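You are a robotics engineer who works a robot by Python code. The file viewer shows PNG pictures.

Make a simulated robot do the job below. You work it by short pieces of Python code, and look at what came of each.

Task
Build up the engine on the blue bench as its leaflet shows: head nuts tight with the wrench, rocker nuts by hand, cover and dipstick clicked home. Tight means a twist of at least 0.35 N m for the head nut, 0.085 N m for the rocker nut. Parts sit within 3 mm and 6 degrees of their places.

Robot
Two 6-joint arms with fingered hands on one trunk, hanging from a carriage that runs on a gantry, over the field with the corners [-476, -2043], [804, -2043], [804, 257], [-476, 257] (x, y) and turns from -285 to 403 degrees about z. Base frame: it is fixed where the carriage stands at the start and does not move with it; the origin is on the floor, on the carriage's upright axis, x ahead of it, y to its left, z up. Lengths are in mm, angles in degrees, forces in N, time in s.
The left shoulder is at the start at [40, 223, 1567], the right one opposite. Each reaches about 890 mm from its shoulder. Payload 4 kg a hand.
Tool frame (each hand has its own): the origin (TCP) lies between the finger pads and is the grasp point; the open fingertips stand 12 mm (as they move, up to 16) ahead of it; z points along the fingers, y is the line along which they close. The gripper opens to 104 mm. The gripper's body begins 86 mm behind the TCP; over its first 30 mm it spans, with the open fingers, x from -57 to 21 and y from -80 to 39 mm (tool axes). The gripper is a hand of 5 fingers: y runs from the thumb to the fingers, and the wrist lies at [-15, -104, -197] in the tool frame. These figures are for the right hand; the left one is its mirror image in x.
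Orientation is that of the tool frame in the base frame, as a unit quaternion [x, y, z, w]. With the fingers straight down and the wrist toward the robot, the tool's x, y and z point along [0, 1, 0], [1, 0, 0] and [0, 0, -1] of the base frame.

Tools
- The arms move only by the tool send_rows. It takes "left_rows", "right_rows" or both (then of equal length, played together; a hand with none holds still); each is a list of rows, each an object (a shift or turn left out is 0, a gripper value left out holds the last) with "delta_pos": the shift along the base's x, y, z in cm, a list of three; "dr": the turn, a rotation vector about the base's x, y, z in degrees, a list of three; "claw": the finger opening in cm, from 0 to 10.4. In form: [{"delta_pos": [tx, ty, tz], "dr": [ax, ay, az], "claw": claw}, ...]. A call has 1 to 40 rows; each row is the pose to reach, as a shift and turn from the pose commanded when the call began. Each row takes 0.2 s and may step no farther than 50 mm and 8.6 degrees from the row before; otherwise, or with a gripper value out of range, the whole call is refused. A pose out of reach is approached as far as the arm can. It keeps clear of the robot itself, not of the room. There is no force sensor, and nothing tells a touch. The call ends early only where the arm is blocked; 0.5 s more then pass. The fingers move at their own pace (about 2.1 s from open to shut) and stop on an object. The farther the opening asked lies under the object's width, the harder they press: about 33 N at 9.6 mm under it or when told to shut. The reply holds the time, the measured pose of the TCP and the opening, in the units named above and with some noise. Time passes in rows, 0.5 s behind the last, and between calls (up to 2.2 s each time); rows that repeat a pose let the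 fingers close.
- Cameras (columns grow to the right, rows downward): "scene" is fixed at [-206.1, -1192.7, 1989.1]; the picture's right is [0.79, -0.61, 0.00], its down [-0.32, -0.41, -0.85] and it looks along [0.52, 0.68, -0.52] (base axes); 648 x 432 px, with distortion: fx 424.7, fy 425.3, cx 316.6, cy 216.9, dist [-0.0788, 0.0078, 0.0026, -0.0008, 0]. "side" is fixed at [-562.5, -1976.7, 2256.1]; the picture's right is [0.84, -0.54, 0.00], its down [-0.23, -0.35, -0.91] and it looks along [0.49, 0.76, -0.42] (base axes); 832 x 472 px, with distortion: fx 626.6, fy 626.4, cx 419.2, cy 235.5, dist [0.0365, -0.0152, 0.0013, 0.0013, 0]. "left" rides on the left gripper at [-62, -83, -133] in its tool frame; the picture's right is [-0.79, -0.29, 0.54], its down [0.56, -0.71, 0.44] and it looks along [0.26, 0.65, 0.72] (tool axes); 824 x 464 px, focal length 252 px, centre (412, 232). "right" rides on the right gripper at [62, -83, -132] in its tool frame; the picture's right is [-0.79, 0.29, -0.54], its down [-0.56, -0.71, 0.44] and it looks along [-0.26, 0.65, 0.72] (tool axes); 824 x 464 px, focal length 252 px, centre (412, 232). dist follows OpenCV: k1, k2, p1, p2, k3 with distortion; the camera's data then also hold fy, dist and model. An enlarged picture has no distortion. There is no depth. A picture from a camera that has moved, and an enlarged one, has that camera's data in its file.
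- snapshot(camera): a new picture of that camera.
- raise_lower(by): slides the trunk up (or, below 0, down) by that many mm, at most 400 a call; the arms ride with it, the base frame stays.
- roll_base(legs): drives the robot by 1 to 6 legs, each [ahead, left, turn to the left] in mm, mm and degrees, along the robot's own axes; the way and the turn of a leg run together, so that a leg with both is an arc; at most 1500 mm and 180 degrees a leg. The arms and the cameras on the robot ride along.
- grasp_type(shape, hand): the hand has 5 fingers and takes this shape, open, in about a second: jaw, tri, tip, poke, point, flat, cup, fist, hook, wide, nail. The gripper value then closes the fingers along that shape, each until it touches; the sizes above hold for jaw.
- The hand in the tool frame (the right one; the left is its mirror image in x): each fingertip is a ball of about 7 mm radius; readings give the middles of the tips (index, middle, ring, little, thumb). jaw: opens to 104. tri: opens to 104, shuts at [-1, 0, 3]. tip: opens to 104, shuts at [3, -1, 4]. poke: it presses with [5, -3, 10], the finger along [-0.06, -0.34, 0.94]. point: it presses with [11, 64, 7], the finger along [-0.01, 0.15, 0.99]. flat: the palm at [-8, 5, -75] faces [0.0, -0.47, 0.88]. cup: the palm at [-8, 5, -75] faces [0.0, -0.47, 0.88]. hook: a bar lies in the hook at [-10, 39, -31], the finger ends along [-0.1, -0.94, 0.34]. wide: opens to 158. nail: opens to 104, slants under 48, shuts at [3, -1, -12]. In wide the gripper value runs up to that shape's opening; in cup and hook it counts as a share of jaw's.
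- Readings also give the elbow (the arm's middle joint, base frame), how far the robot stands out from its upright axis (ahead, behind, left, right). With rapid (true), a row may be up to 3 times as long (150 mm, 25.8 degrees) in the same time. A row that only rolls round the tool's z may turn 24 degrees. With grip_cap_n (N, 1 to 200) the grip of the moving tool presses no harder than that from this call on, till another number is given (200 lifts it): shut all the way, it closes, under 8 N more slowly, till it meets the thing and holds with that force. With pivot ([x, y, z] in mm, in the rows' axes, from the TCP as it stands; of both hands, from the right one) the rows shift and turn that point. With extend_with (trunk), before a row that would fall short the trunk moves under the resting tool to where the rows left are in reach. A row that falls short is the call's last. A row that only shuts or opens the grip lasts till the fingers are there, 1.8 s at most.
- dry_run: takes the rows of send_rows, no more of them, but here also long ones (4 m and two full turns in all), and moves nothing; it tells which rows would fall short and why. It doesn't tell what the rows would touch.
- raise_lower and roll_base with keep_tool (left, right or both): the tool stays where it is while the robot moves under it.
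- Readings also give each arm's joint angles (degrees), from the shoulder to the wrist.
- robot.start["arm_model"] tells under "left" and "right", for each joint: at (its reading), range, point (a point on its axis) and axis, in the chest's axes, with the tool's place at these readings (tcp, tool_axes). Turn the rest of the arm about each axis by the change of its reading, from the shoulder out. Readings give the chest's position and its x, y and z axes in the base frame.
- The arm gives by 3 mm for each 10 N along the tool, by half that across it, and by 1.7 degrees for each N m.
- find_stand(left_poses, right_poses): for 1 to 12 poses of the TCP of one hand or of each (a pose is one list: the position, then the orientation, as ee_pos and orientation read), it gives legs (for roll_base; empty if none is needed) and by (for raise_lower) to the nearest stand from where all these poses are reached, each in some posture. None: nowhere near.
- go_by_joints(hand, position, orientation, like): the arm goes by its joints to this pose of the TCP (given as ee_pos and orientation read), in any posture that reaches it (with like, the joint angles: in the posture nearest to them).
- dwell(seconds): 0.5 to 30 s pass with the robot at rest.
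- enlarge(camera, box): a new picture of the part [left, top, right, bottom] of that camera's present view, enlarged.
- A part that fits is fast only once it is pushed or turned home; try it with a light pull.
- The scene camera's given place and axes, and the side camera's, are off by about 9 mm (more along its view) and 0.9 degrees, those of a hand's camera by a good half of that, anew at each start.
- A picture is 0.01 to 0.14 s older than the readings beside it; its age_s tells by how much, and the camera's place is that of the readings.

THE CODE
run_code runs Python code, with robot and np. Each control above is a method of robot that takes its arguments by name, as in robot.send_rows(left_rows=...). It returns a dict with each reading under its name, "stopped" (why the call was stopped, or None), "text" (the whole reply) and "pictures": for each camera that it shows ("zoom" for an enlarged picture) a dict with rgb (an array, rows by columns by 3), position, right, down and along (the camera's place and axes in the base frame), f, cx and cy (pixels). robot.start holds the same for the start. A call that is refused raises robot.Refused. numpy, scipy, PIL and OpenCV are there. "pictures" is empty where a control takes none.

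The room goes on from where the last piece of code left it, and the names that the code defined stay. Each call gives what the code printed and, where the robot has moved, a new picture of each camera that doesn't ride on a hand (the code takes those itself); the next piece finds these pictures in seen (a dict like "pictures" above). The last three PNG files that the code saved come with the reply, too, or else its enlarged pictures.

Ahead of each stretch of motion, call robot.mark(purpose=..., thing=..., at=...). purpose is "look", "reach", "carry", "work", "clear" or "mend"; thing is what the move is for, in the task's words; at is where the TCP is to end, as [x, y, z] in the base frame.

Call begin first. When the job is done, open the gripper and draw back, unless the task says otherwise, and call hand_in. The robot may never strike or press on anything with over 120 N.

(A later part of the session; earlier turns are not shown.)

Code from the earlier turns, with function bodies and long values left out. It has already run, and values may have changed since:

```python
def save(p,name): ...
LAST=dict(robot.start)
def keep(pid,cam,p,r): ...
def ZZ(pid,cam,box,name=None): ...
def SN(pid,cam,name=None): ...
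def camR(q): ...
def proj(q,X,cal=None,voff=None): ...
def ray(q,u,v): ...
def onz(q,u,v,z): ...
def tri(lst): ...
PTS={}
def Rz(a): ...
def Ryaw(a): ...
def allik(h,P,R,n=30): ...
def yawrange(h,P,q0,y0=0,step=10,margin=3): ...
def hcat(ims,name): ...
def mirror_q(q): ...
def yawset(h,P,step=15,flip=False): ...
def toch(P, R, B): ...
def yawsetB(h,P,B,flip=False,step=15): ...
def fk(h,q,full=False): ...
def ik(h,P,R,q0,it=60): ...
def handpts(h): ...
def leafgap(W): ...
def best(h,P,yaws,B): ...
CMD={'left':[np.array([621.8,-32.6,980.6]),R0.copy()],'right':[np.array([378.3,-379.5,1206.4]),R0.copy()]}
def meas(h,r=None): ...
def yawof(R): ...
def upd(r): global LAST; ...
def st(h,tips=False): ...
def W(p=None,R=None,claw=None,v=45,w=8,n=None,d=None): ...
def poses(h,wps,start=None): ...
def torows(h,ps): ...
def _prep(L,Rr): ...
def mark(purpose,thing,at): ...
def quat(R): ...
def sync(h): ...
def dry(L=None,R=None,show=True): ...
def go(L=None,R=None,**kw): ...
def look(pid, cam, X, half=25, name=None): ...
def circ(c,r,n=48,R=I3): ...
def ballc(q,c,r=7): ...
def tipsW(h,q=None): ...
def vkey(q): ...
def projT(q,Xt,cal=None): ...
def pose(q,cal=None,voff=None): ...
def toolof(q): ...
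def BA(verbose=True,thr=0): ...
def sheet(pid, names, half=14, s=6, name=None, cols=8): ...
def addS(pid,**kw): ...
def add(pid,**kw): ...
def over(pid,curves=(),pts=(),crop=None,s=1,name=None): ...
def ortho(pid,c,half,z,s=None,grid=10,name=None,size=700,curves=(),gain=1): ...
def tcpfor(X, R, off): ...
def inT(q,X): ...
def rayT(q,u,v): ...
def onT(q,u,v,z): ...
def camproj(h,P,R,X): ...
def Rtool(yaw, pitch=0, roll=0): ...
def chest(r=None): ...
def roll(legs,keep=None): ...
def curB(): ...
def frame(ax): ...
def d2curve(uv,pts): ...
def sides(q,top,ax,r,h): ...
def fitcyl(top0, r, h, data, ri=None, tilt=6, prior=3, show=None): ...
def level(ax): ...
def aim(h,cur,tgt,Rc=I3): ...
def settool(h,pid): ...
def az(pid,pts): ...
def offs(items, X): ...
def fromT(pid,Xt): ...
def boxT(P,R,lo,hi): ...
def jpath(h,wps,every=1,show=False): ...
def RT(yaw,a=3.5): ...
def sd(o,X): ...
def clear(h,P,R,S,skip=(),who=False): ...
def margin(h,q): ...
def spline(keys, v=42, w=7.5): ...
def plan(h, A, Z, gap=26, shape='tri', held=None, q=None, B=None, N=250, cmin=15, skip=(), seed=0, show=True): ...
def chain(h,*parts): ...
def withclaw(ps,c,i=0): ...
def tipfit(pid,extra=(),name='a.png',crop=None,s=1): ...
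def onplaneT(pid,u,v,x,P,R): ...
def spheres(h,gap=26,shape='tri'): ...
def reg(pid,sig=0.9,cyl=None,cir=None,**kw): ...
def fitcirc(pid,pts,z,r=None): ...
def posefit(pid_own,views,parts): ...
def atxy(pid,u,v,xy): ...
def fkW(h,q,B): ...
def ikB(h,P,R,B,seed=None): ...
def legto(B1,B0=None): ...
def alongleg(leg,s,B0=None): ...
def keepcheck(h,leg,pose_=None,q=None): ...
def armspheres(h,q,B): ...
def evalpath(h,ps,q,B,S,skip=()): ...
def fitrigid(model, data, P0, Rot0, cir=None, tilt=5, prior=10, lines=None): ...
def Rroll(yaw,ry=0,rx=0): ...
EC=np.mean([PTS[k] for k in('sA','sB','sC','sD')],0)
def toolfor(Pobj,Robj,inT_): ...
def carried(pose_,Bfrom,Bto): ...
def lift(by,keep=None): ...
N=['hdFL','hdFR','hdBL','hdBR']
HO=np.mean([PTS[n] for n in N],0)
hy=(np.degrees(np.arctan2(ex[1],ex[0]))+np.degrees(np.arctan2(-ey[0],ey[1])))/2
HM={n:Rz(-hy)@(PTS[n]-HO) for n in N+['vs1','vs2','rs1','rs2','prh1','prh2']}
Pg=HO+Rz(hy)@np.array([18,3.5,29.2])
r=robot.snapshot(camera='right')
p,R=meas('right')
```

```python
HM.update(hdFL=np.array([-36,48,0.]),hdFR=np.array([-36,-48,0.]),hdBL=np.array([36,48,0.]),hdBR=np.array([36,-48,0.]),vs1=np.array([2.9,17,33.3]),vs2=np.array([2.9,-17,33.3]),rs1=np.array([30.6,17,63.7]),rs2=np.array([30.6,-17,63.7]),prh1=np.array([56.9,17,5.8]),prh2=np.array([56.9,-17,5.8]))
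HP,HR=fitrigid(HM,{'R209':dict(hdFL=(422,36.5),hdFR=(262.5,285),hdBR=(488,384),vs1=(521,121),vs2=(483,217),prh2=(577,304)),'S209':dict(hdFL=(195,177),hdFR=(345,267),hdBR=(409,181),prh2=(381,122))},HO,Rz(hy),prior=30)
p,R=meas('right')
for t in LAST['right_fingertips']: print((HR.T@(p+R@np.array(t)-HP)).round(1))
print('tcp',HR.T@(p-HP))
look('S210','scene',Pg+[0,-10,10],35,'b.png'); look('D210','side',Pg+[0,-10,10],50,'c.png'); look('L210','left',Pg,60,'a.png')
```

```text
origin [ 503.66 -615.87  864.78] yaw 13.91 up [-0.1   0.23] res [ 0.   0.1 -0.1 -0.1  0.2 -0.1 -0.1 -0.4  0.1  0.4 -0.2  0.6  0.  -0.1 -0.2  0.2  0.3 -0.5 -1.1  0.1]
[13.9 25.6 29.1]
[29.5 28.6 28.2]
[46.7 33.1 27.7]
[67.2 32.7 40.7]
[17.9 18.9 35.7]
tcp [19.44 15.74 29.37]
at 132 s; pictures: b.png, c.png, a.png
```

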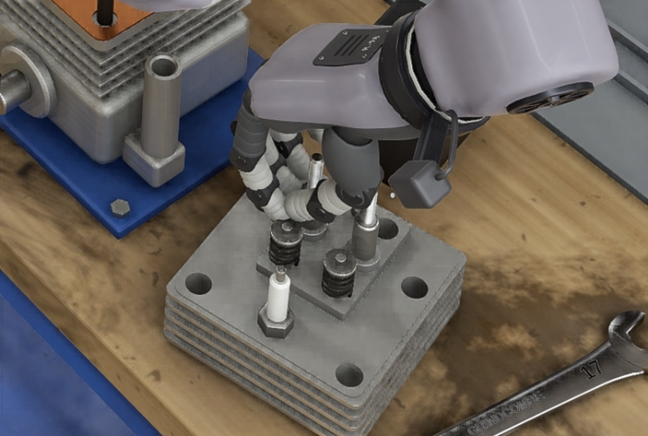

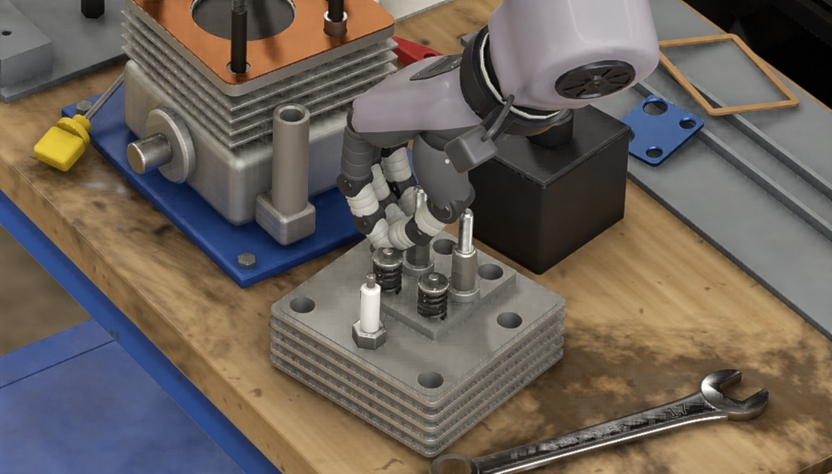

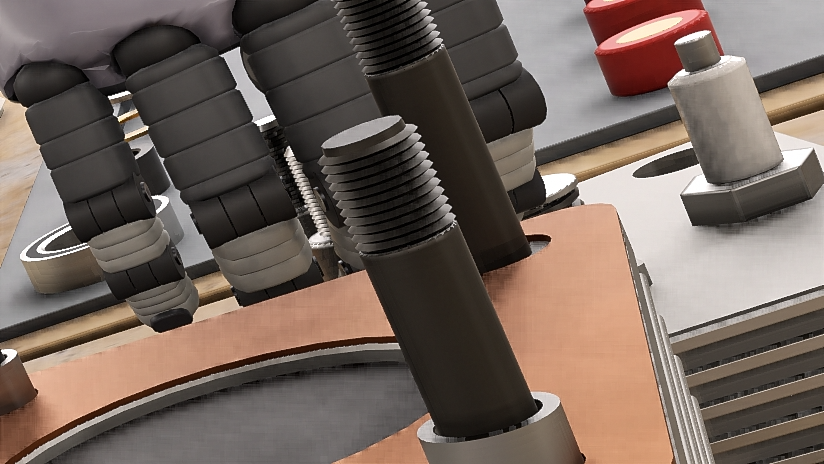

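```python
hy=13.9
def Rw(yaw,phi=25):
    R=Rroll(90+yaw,phi,0)
    if (R[:,2]@Rz(yaw)[:,0])<0: R=Rroll(90+yaw,-phi,0)
    return R
print(Rw(hy).round(2))
HP[2]=864.4
Pw=HP+Rz(hy)@np.array([14,0,-11]); print(Pw)
B=curB(); print(B)
for P,R in((Pw,Rw(hy)),(Pw+[0,0,90],Rw(hy)),(np.array([EC[0]+14,EC[1],981.3-11+80]),Rw(0)),(np.array([EC[0]+14,EC[1],981.3-11]),Rw(0))):
    o=ikB('right',P,R,B); print(P,o)
for n in('rs1','rs2','vs1'): print(n,(Rw(hy).T@(HP+Rz(hy)@HM[n]-Pw)).round(1))
print('plug',(Rw(hy).T@(HP+Rz(hy)@np.array([-30,0,46])-Pw)).round(1))
P0=CMD['right'][0]
ps=chain('right',[W(claw=24,n=1),W(d=[0,0,30]),W(Pw+[-5,0,100],Rw(hy))],[W(Pw),W(Pw+[0,0,195]),W([EC[0]+14,EC[1],1050],Rw(0)),W(d=[0,0,-80])])
dry(None,ps)
```

```text
[[-0.88 -0.24  0.41]
 [-0.22  0.97  0.1 ]
 [-0.42  0.   -0.91]]
[ 517.25 -612.5   853.4 ]
[np.float64(128.9), np.float64(-192.7), np.float64(10.055776061063863), np.float64(1536.1)]
[ 517.25 -612.5   853.4 ] (np.float64(15.1), array([   1.,   36.,    0.,   47.,   92.,  -69., -153.]))
[ 517.25 -612.5   943.4 ] (np.float64(15.0), array([ -17.,   49.,    0.,   79.,  101.,  -62., -134.]))
[ 551.36 -398.08 1050.3 ] (np.float64(18.1), array([-18.,  26.,   0., 122.,  52., -66., -78.]))
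[ 551.36 -398.08  970.3 ] (np.float64(32.2), array([-16.,  19.,   0., 108.,  52., -61., -91.]))
rs1 [-46.6  17.  -60.7]
rs2 [-46.6 -17.  -60.7]
vs1 [ -8.7  17.  -44.8]
plug [ 15.8   0.  -70.3]
dry(21): every row is in reach
at 132 s; pictures: scene, side
```

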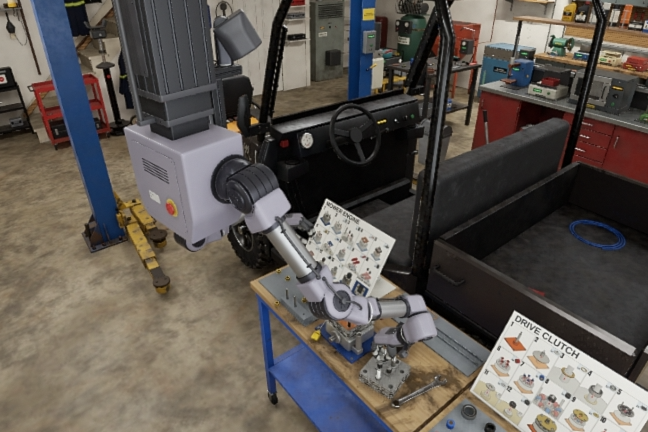

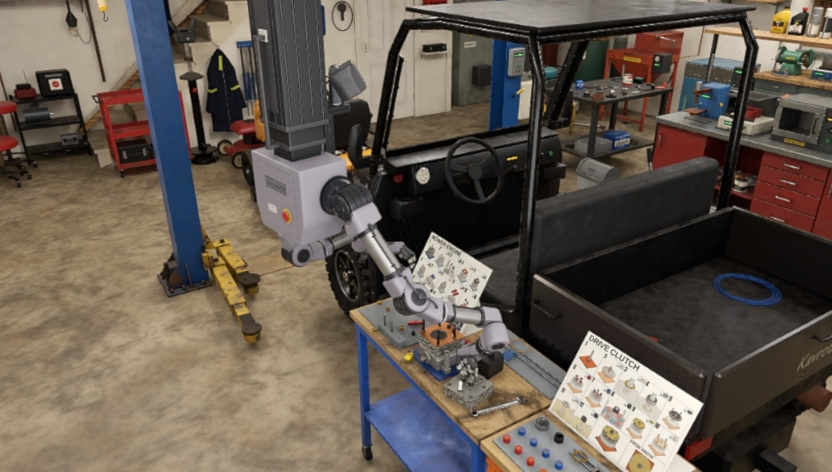

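```python
mark('mend','head',Pw.tolist())
P0=CMD['right'][0].copy(); R0r=CMD['right'][1].copy()
ps=chain('right',[W(claw=24,n=1)],spline([(P0,R0r),(P0+[0,0,32],R0r),(P0+[0,-3,55],Rw(hy,10)),(Pw+[0,0,100],Rw(hy))],v=30))
go(None,ps)
upd(robot.grasp_type(shape='wide',hand='right'))
st('right',True)
SN('R211','right','a.png'); look('S211','scene',(500,-630,890),110,'b.png')
```

```text
right t 134.6 pos [ 514.  -615.6  957.5] yaw 103.9 err [-3.25 -3.1   4.1 ] [-0.13 -0.04 -0.04] gap 23.4 q [-20, 52, 0, 82, 104, -60, -133]
right t 135.5 pos [ 513.8 -615.5  957.3] yaw 103.9 err [-3.45 -3.    3.9 ] [-0.03  0.09 -0.02] gap 153.0 q [-20, 52, 0, 82, 104, -60, -133]
   tips [[14.4, 83.3, -15.8], [-9.2, 84.5, -13.4], [-33.9, 83.2, -16.6], [-59.0, 74.2, -32.6], [-0.5, -84.1, -13.6]]
at 136 s; pictures: scene, side, a.png, b.png
```

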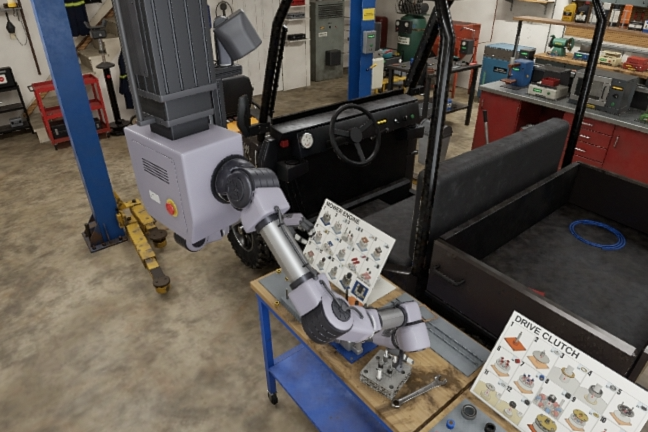

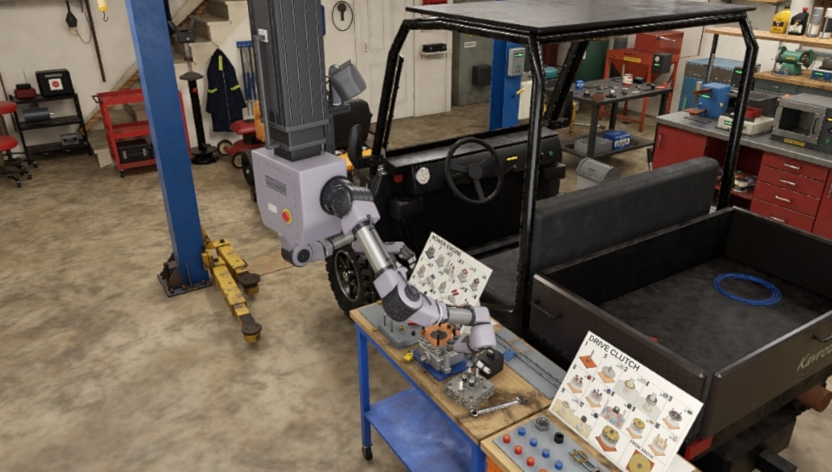

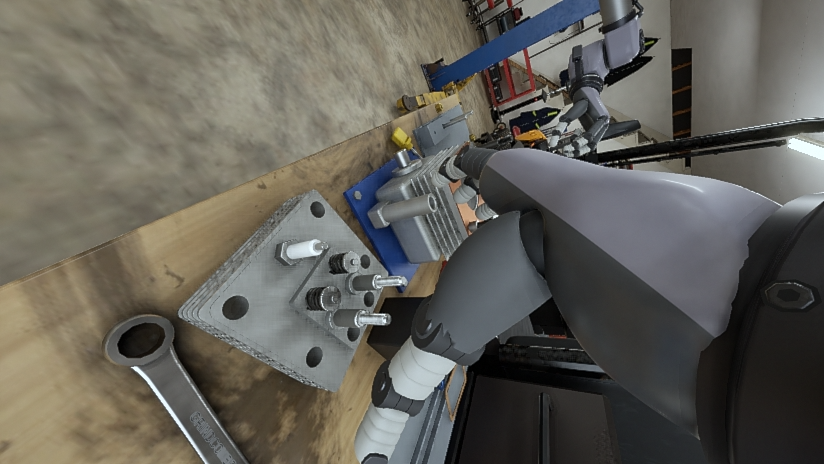

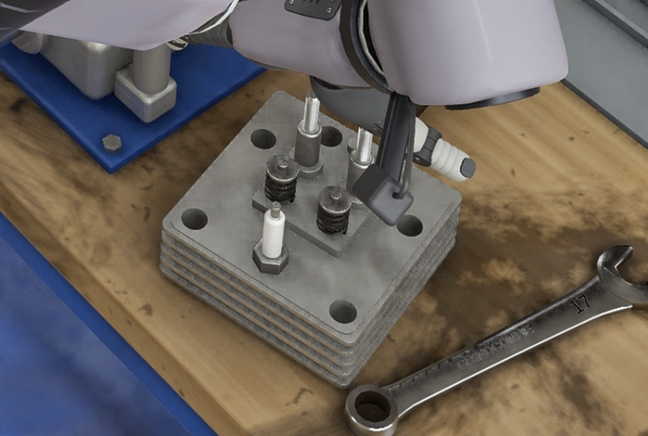

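```python
ZZ('R212','right',[160,175,460,400])
mdl=lambda P,R,pts:np.array([P+R@np.array(p,float) for p in pts])
def seg(a,b,n=60): return np.linspace(np.array(a,float),np.array(b,float),n)
def headcurves(P,R,x0=-48,x1=76,w=62):
    c=[circ(P+R@HM[n],7.4,60,R) for n in N]
    for z in(0,-45):
        k=mdl(P,R,[(x0,-w,z),(x1,-w,z),(x1,w,z),(x0,w,z),(x0,-w,z)]); c+=[(seg(k[i],k[i+1]),(255,255,0) if z else (0,255,255)) for i in range(4)]
    return c
over('R212',headcurves(HP,HR),[HP+HR@HM[n] for n in('vs1','vs2','rs1','rs2')],name='a.png')
over('S211',headcurves(HP,HR),[HP+HR@HM[n] for n in('vs1','vs2','rs1','rs2')],name='b.png')
```

```text
at 136 s; pictures: a.png, b.png
```

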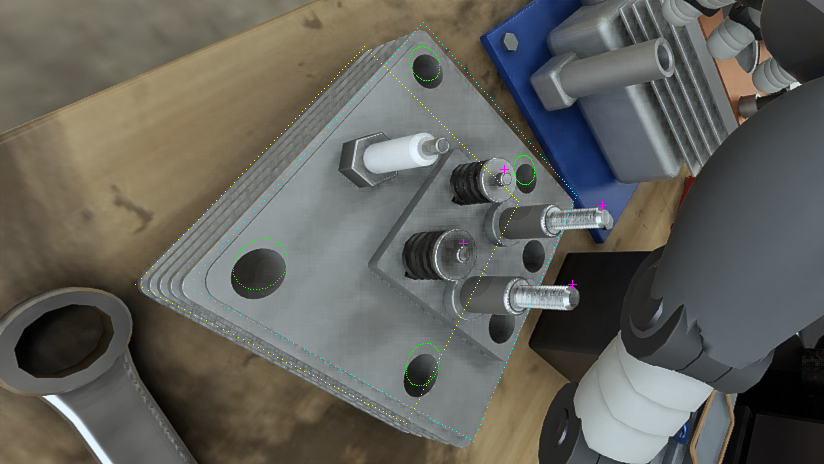

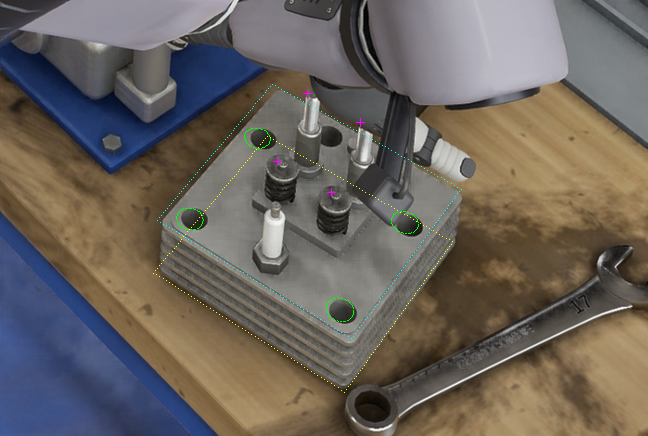

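```python
reg('R212',bFR=(511,42))
HP,HR=fitrigid(HM,{'R212':dict(hdFL=(427.5,70.5),hdFR=(259,273),hdBR=(421,374.5),hdBL=(526,178),vs1=(507,179),vs2=(463,254),prh1=(533.5,256),rs1=(608,219),rs2=(573,298)),'S211':dict(hdFL=(194.5,217.5),hdFR=(343,311),hdBL=(263,138.5),prh1=(330,135))},HP,HR,prior=30,tilt=1)
hy=np.degrees(np.arctan2(HR[1,0],HR[0,0]))
over('R212',headcurves(HP,HR),[HP+HR@HM[n] for n in('vs1','vs2','rs1','rs2')],name='a.png')
for n,uv in dict(FR=(205,280),FL=(427,37),BR=(465,441)).items(): print(n,HR.T@(onz('R212',*uv,HP[2])-HP))
```

```text
R212 off [-0.93 -0.2  -0.4 ] [-0.02  0.02  0.02] res [-0.7 -0.4]
origin [ 504.95 -618.83  865.55] yaw 13.01 up [ 0.34 -0.13] res [ 0.9 -0.1  0.  -0.1 -0.2  0.4  0.3  0.  -0.4 -0.4  0.4  0.3 -0.1 -0.4 -2.9 -1.7  0.1  0.2  0.2 -0.2  0.7 -0.2  0.7 -0.5 -0.2  0.7]
FR [-46.66 -56.47  -0.04]
FL [-45.91  59.29  -0.45]
BR [ 69.89 -59.16   0.57]
at 136 s; pictures: a.png
```

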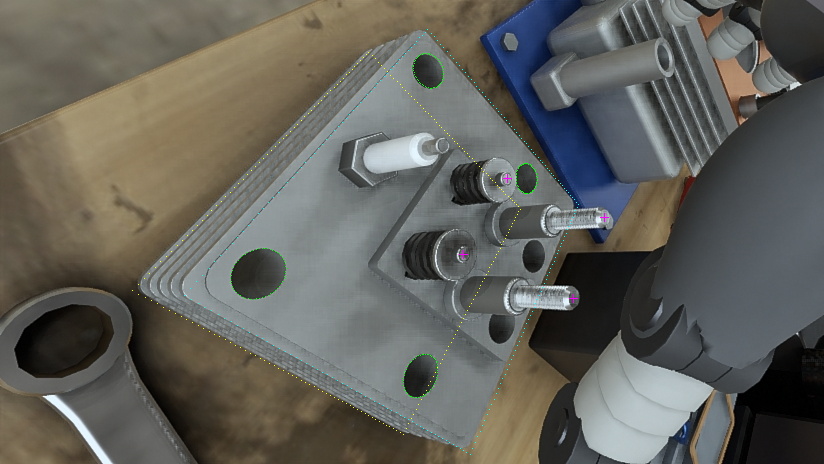

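```python
HP[2]=864.6
Pw=HP+Rz(hy)@np.array([13,0,-13]); print(Pw)
mark('reach','head',Pw.tolist())
go(None,[W(Pw+[0,0,40],Rw(hy),claw=148),W(Pw+[0,0,15],claw=148)])
st('right',True)
ZZ('R213','right',[130,130,560,464]); over('R213',headcurves(HP,HR,-48,72,60),[HP+HR@HM[n] for n in('vs1','vs2','rs1','rs2')],name='a.png')
look('S213','scene',Pw+[0,0,30],80,'b.png'); look('D213','side',Pw+[0,0,30],100,'c.png')
```

```text
[ 517.62 -615.91  851.6 ]
right t 136.6 pos [ 515.6 -620.1  869.3] yaw 103.0 err [-2.02 -4.19  2.7 ] [ 0.3  -0.07 -0.01] gap 147.5 q [-3, 39, 0, 53, 95, -68, -149]
right t 136.6 pos [ 515.6 -620.1  869.3] yaw 103.0 err [-2.02 -4.19  2.7 ] [ 0.3  -0.07 -0.01] gap 147.5 q [-3, 39, 0, 53, 95, -68, -149]
   tips [[13.1, 80.6, -12.1], [-9.9, 81.2, -12.4], [-33.4, 80.5, -14.8], [-59.2, 74.5, -34.5], [0.2, -82.5, -12.2]]
at 137 s; pictures: scene, side, a.png, b.png, c.png
```

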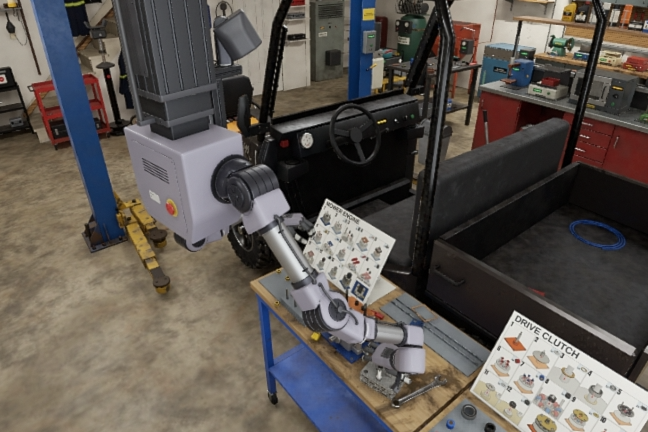

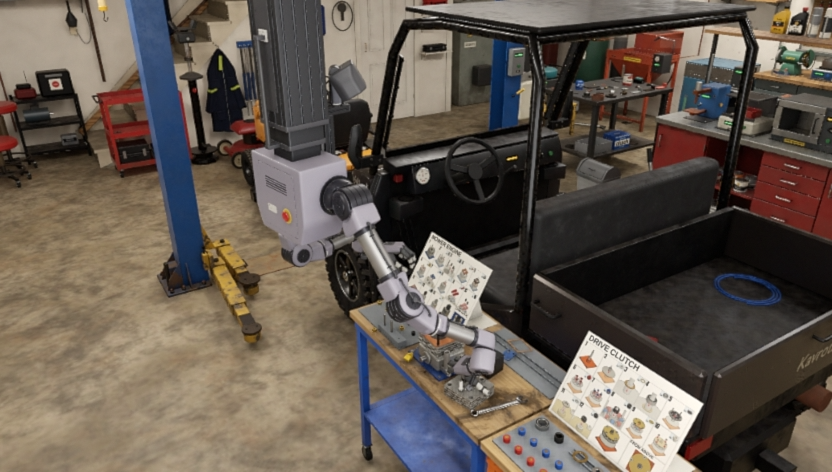

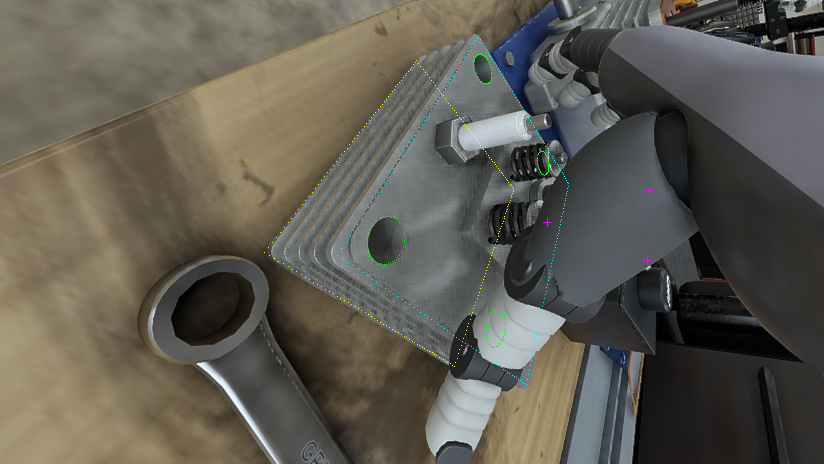

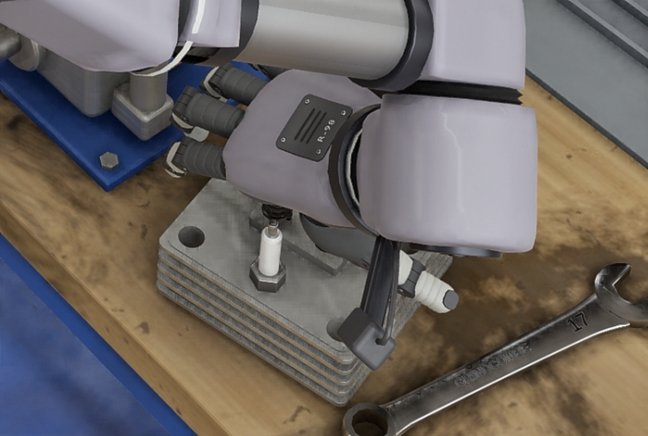

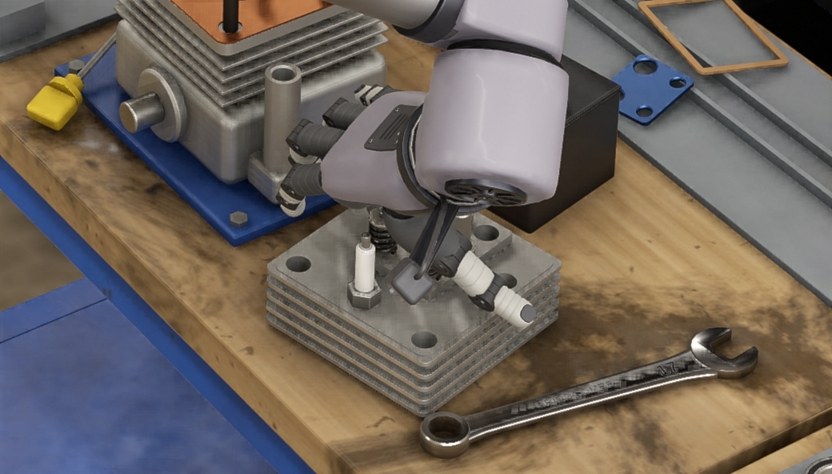

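```python
reg('R213',bFR=(510,58))
HP2,HR2=fitrigid(HM,{'R213':dict(hdFL=(483,69),hdFR=(386,240)),'S213':dict(hdFL=(190,237)),'D213':dict(hdFL=(298,263.5),hdFR=(424,340),prh2=(485,233))},HP,HR,prior=3,tilt=.5)
settool('right','R213'); print(CMD['right'][0])
go(None,[W(Pw,n=2,claw=140),W(claw=108,n=1)],cap=200)
st('right',True)
p,R=meas('right')
for t in LAST['right_fingertips']: print((HR.T@(p+R@np.array(t)-HP)).round(1))
ZZ('R214','right',[130,130,560,464]); over('R214',headcurves(HP,HR,-48,72,60),[HP+HR@HM[n] for n in('vs1','vs2','rs1','rs2')],name='a.png')
look('S214','scene',Pw+[0,0,20],80,'b.png'); look('D214','side',Pw+[0,0,20],100,'c.png')
```

```text
R213 off [-0.11 -0.1  -0.23] [-0.01  0.    0.  ] res [-0.3 -0. ]
origin [ 504.79 -618.6   864.23] yaw 13.26 up [ 0.23 -0.32] res [-0.4 -0.7  0.5 -0.3  1.  -0.1 -0.2  0.1  0.3  0.2  0.5  0.3]
[ 514.86 -619.15  870.62]
right t 138.1 pos [ 518.5 -617.5  850.2] yaw 103.2 err [ 0.88 -1.59 -1.4 ] [-0.09 -0.01  0.15] gap 134.1 q [4, 36, 0, 42, 92, -70, -155]
right t 138.1 pos [ 518.5 -617.5  850.2] yaw 103.2 err [ 0.88 -1.59 -1.4 ] [-0.09 -0.01  0.15] gap 134.1 q [4, 36, 0, 42, 92, -70, -155]
   tips [[12.6, 76.0, -9.3], [-10.3, 68.1, -0.6], [-31.6, 65.8, -3.0], [-55.4, 59.5, -22.0], [-0.2, -79.2, -9.8]]
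[ -2.   74.2 -11.7]
[22.5 66.3 -9.7]
[40.7 64.1  1.5]
[54.1 58.  28.9]
[  9.8 -81.   -5. ]
at 138 s; pictures: scene, side, a.png, b.png, c.png
```

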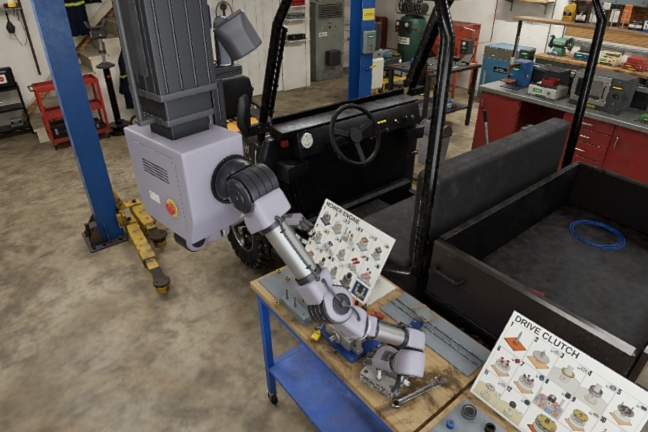

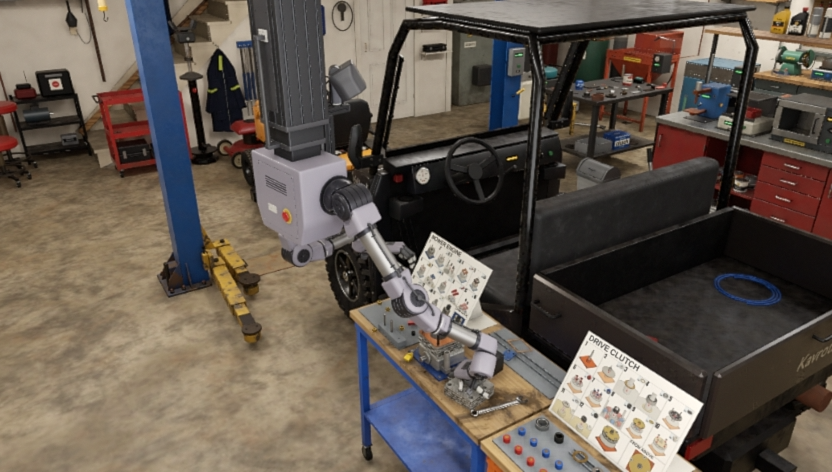

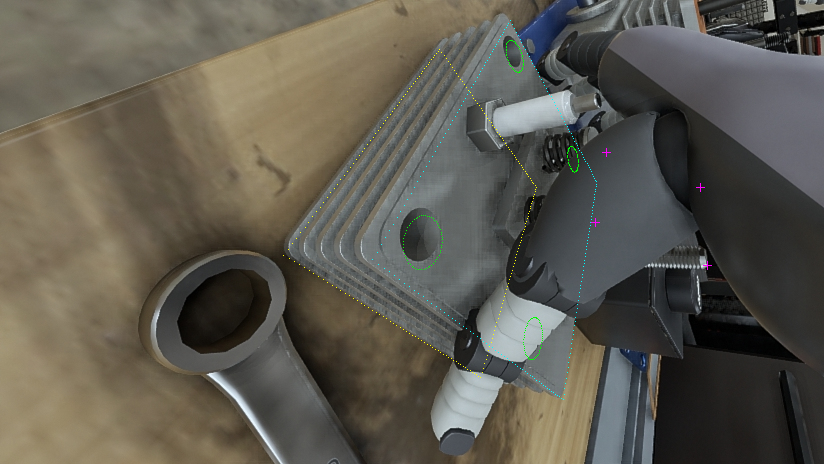

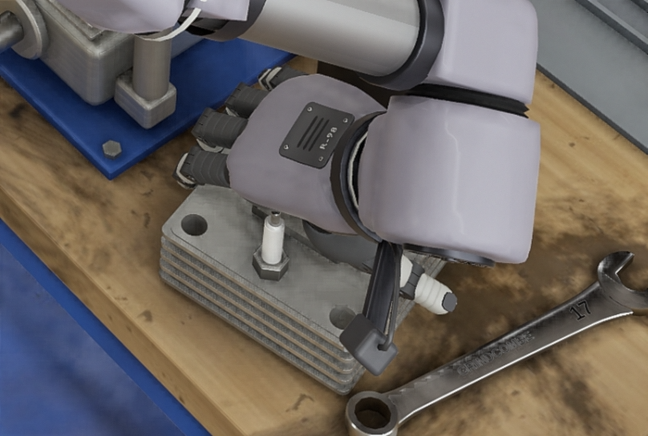

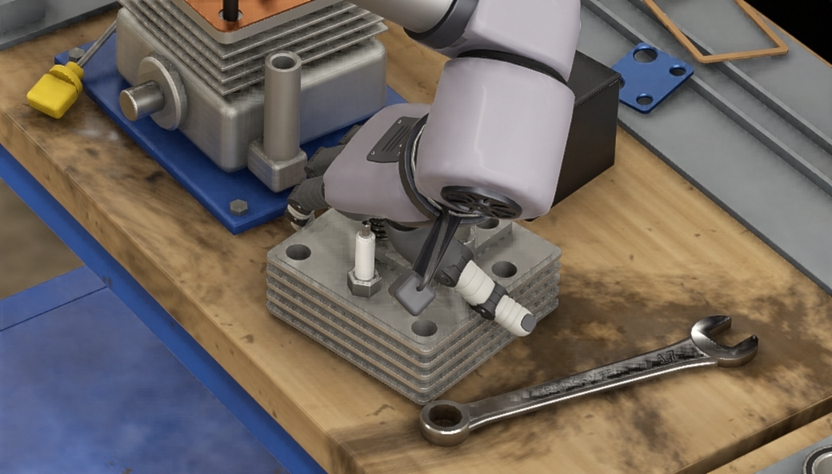

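```python
ZZ('R215','right',[320,260,500,464],'a.png'); ZZ('R216','right',[380,130,520,260],'b.png')
q=look('D215','side',Pw+[0,-20,10],50); I1=over('D215',headcurves(HP,HR,-48,72,60),[p+R@np.array(t) for t in LAST['right_fingertips']])
q=look('S215','scene',Pw+[0,0,10],60); I2=over('S215',headcurves(HP,HR,-48,72,60),[p+R@np.array(t) for t in LAST['right_fingertips']])
hcat([I1,I2],'c.png')
print(LAST['text'])
```

```text
t: 138.1
left_ee_pos: [608.9, -70.5, 1048.8]
left_orientation: [0.871, 0.35, 0.096, 0.33]
left_finger_gap: 21.6
left_shape: tri
left_fingertips: [[-7.5, 17.2, 4.2], [10.2, 16.9, 3.8], [25.7, -6.8, -55.7], [41.7, -9.4, -62.6], [0.5, -20.0, 2.8]]
left_joint angles: [2.2, -3.3, 0.0, 92.6, 69.1, -60.8, -73.2]
left_elbow: [176.4, 21.3, 1195.8]
right_ee_pos: [518.5, -617.5, 850.2]
right_orientation: [-0.112, 0.97, 0.024, 0.215]
right_finger_gap: 134.1
right_shape: wide
right_fingertips: [[12.6, 76.0, -9.3], [-10.3, 68.1, -0.6], [-31.6, 65.8, -3.0], [-55.4, 59.5, -22.0], [-0.2, -79.2, -9.8]]
right_joint angles: [4.0, 35.9, 0.0, 42.2, 91.7, -69.7, -155.4]
right_elbow: [290.1, -594.3, 1263.9]
right joints allow a turn about the tool's z of: [90.0, -50.0]
trunk travel left (down, up): [-711.0, 89.0]
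robot x, y, heading: [135.0, -193.6, 10.0]
stands out: [538.0, 94.0, 282.0, 653.0]
chest position: [129.0, -192.9, 1536.1]
chest axes: [[0.9846, 0.1747, 0.0001], [-0.1747, 0.9846, -0.0001], [-0.0001, 0.0001, 1.0]]
at 138 s; pictures: a.png, b.png, c.png
```

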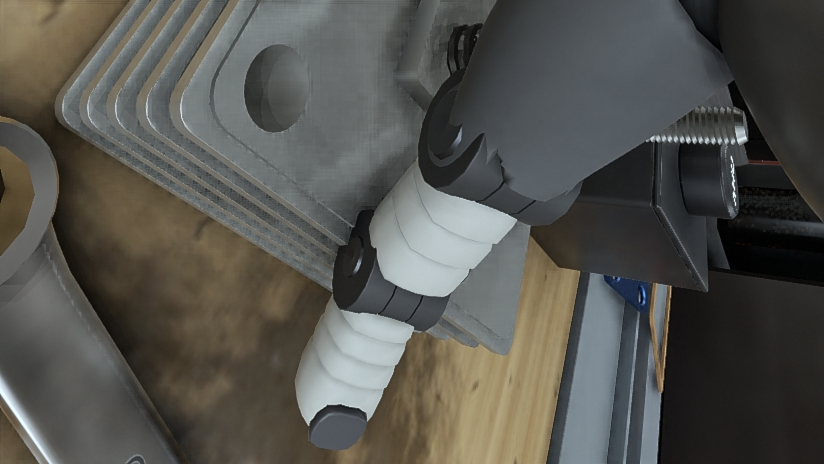

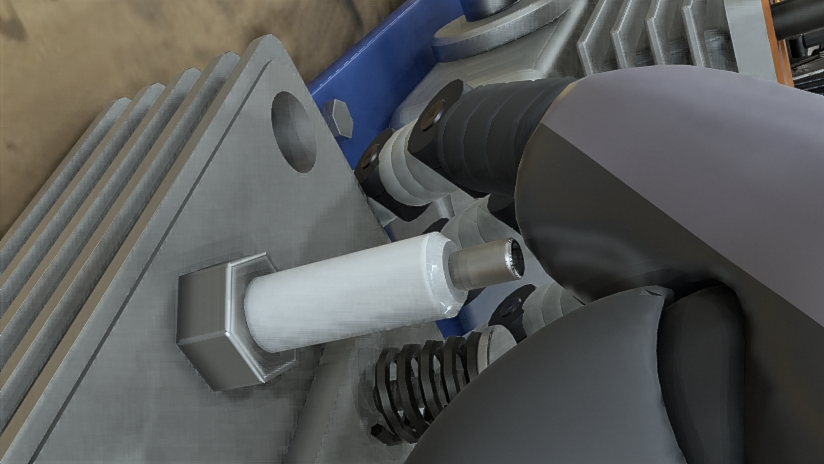

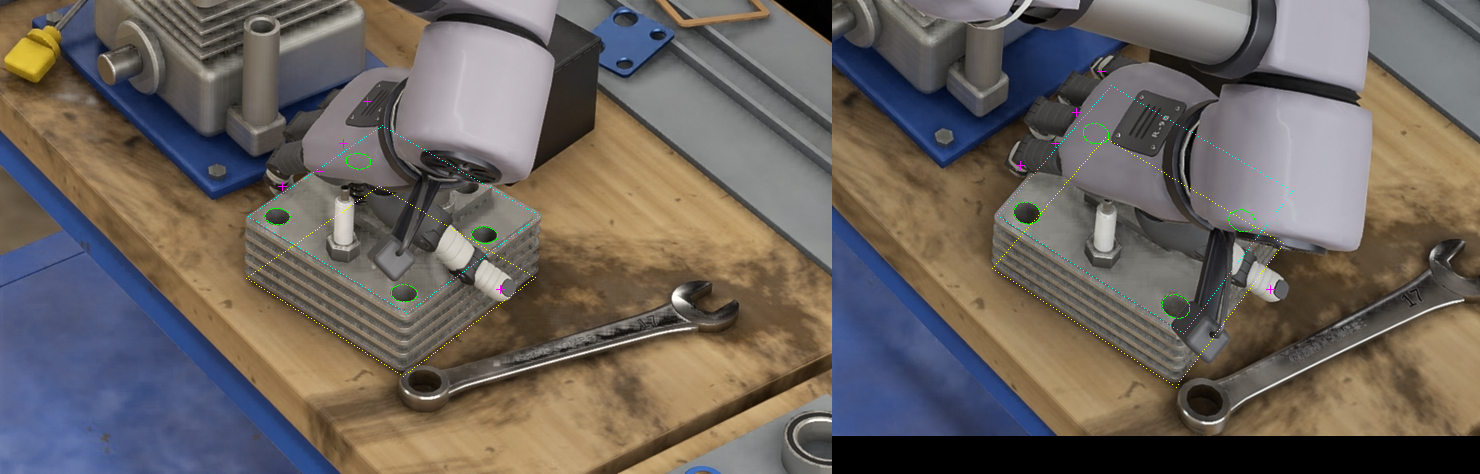

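```python
for nm,a,b,c in (('MCP',(500,165),(432,242),None),('IP',(390,285),(467,267),(1243-832,268)),('tip',(345,395),(500,288),(1272-832,290))):
    l=[('R215',*a),('D215',*b)]+([('S215',*c)] if c else [])
    X=tri(l); print(nm,'head',(HR.T@(X-HP)).round(1),'tool',(R.T@(X-p)).round(1))
    Xt=onplaneT('R215',*a,0,0) if False else None
for n in('vs1','vs2','rs1','rs2'): print(n,(R.T@(HP+HR@HM[n]-p)).round(1))
ZZ('R217','right',[400,200,560,330]); over('R217',[circ(HP+HR@np.array([2.9,-17,30.5]),9.5,60),circ(HP+HR@np.array([2.9,17,30.5]),9.5,60)],name='a.png')
```

```text
MCP head [-24.1 -53.9  35.7] tool [ 13.  -52.2 -61.1]
IP head [  1.7 -64.5   6.5] tool [  2.1 -62.8 -23.7]
tip head [  8.1 -81.9  -2.1] tool [  0.1 -80.1 -13.1]
vs1 [-10.8  18.6 -47.7]
vs2 [-10.6 -15.4 -47.6]
rs1 [-48.8  18.4 -63.3]
rs2 [-48.6 -15.6 -63.2]
at 138 s; pictures: a.png
```

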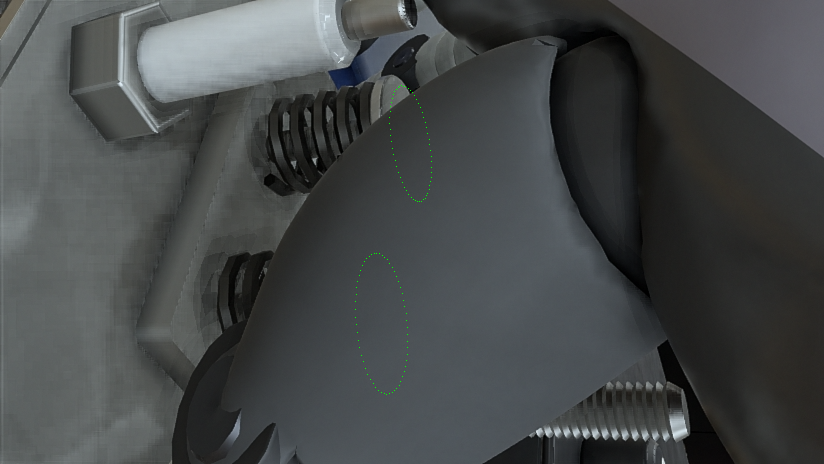

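```python
for nm,a in (('MCP',(497,160)),('IP',(392,280)),('tip',(343,392))):
    t=onplaneT('R215',*a,0,p,R); print(nm,'tool',t.round(1),'head',(HR.T@(p+R@t-HP)).round(1))
for nm,a in (('MCP',(432,242)),('IP',(467,267)),('tip',(500,288))):
    t=onplaneT('D215',*a,0,p,R); print(nm,'tool',t.round(1),'head',(HR.T@(p+R@t-HP)).round(1))
t=onplaneT('R216',375,172,12,p,R); print('index DIP',t,(HR.T@(p+R@t-HP)).round(1))
t=onplaneT('R216',440,120,18,p,R); print('index PIP',t,(HR.T@(p+R@t-HP)).round(1))
```

```text
MCP tool [  0.  -40.4 -44.7] head [ -5.4 -42.   26.3]
IP tool [  0.  -60.7 -19. ] head [  5.6 -62.4   3.2]
tip tool [  0.  -79.3 -12.9] head [  8.2 -81.   -2.2]
MCP tool [  0.  -32.7 -21.4] head [  4.5 -34.4   5.2]
IP tool [  0.  -56.5 -14.8] head [  7.4 -58.2  -0.7]
tip tool [  0.  -79.8 -12.3] head [  8.5 -81.5  -2.8]
index DIP [12.   97.55 -6.79] [ -0.4  95.7 -13.8]
index PIP [ 18.    71.62 -43.24] [-21.3  69.9  16.7]
at 138 s; pictures: none, as the robot has not moved
```

```python
go(None,[W(claw=0,n=1)],cap=200)
st('right',True)
p,R=meas('right')
for t in LAST['right_fingertips']: print((HR.T@(p+R@np.array(t)-HP)).round(1))
ZZ('R218','right',[230,130,560,464],'a.png')
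q=look('D218','side',Pw+[0,-20,10],50); I1=over('D218',headcurves(HP,HR,-48,72,60),[p+R@np.array(t) for t in LAST['right_fingertips']])
q=look('S218','scene',Pw+[0,0,10],60); I2=over('S218',headcurves(HP,HR,-48,72,60),[p+R@np.array(t) for t in LAST['right_fingertips']])
hcat([I1,I2],'c.png')
```

```text
right t 138.8 pos [ 519.3 -616.4  848.7] yaw 103.1 err [ 1.68 -0.49 -2.9 ] [0.04 0.01 0.06] gap 131.7 q [4, 36, 0, 42, 92, -70, -156]
right t 138.8 pos [ 519.3 -616.4  848.7] yaw 103.1 err [ 1.68 -0.49 -2.9 ] [0.04 0.01 0.06] gap 131.7 q [4, 36, 0, 42, 92, -70, -156]
   tips [[12.2, 71.5, -5.9], [-9.6, 67.7, -1.3], [-31.8, 67.3, -3.8], [-55.5, 59.6, -21.1], [-0.6, -70.3, -2.6]]
[  1.   70.6 -15.9]
[ 22.7  66.8 -10.7]
[41.7 66.5  1. ]
[55.7 58.8 26.8]
[ 14.1 -71.2 -13. ]
at 139 s; pictures: scene, side, a.png, c.png
```

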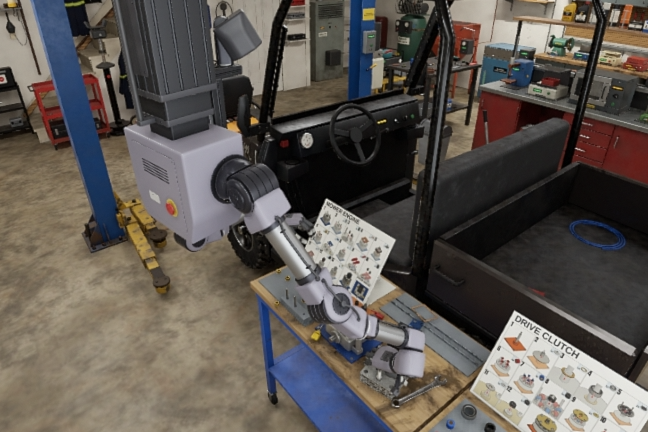

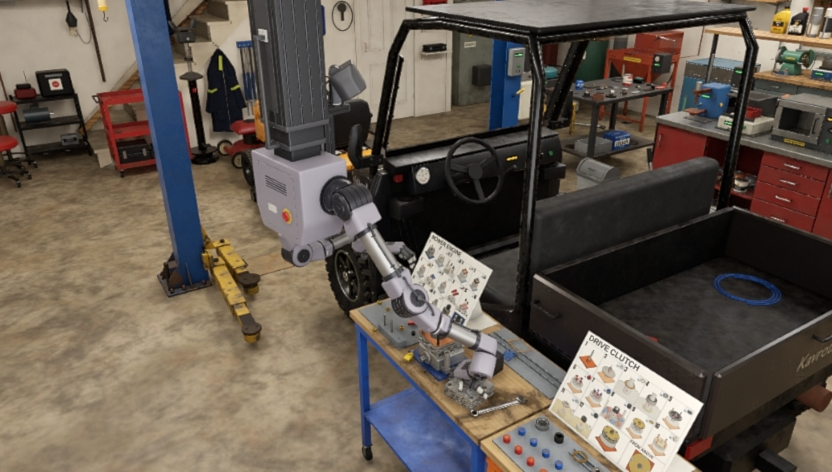

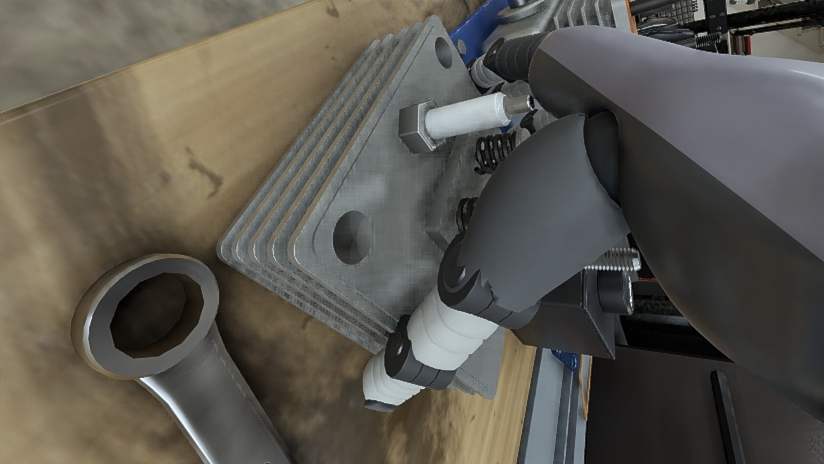

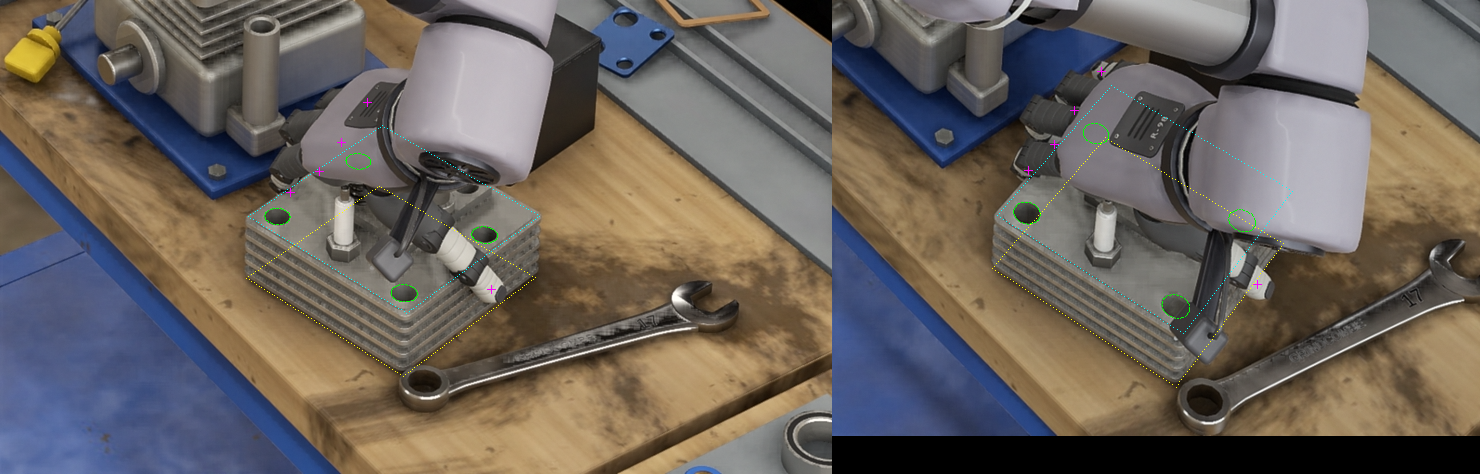

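```python
mark('carry','head',[EC[0]+14,EC[1],968])
go(None,[W(claw=0,n=3),W(d=[0,0,10],n=3)],cap=200)
st('right',True)
p,R=meas('right')
ZZ('R219','right',[230,130,560,464],'a.png')
q=look('D219','side',Pw+[0,-20,10],50); I1=over('D219',headcurves(HP,HR,-48,72,60),[p+R@np.array(t) for t in LAST['right_fingertips']])
q=look('S219','scene',Pw+[0,0,10],60); I2=over('S219',headcurves(HP,HR,-48,72,60),[p+R@np.array(t) for t in LAST['right_fingertips']])
hcat([I1,I2],'c.png')
```

```text
right t 141.2 pos [ 517.2 -615.9  860.3] yaw 103.2 err [-0.42  0.01 -1.3 ] [0.46 0.28 0.16] gap 115.1 q [1, 37, 0, 47, 93, -70, -152]
right t 141.2 pos [ 517.2 -615.9  860.3] yaw 103.2 err [-0.42  0.01 -1.3 ] [0.46 0.28 0.16] gap 115.1 q [1, 37, 0, 47, 93, -70, -152]
   tips [[11.1, 66.7, -2.2], [-10.1, 65.1, 1.6], [-32.5, 65.1, -4.1], [-54.3, 50.8, -15.7], [-0.4, -62.8, -1.2]]
at 141 s; pictures: scene, side, a.png, c.png
```

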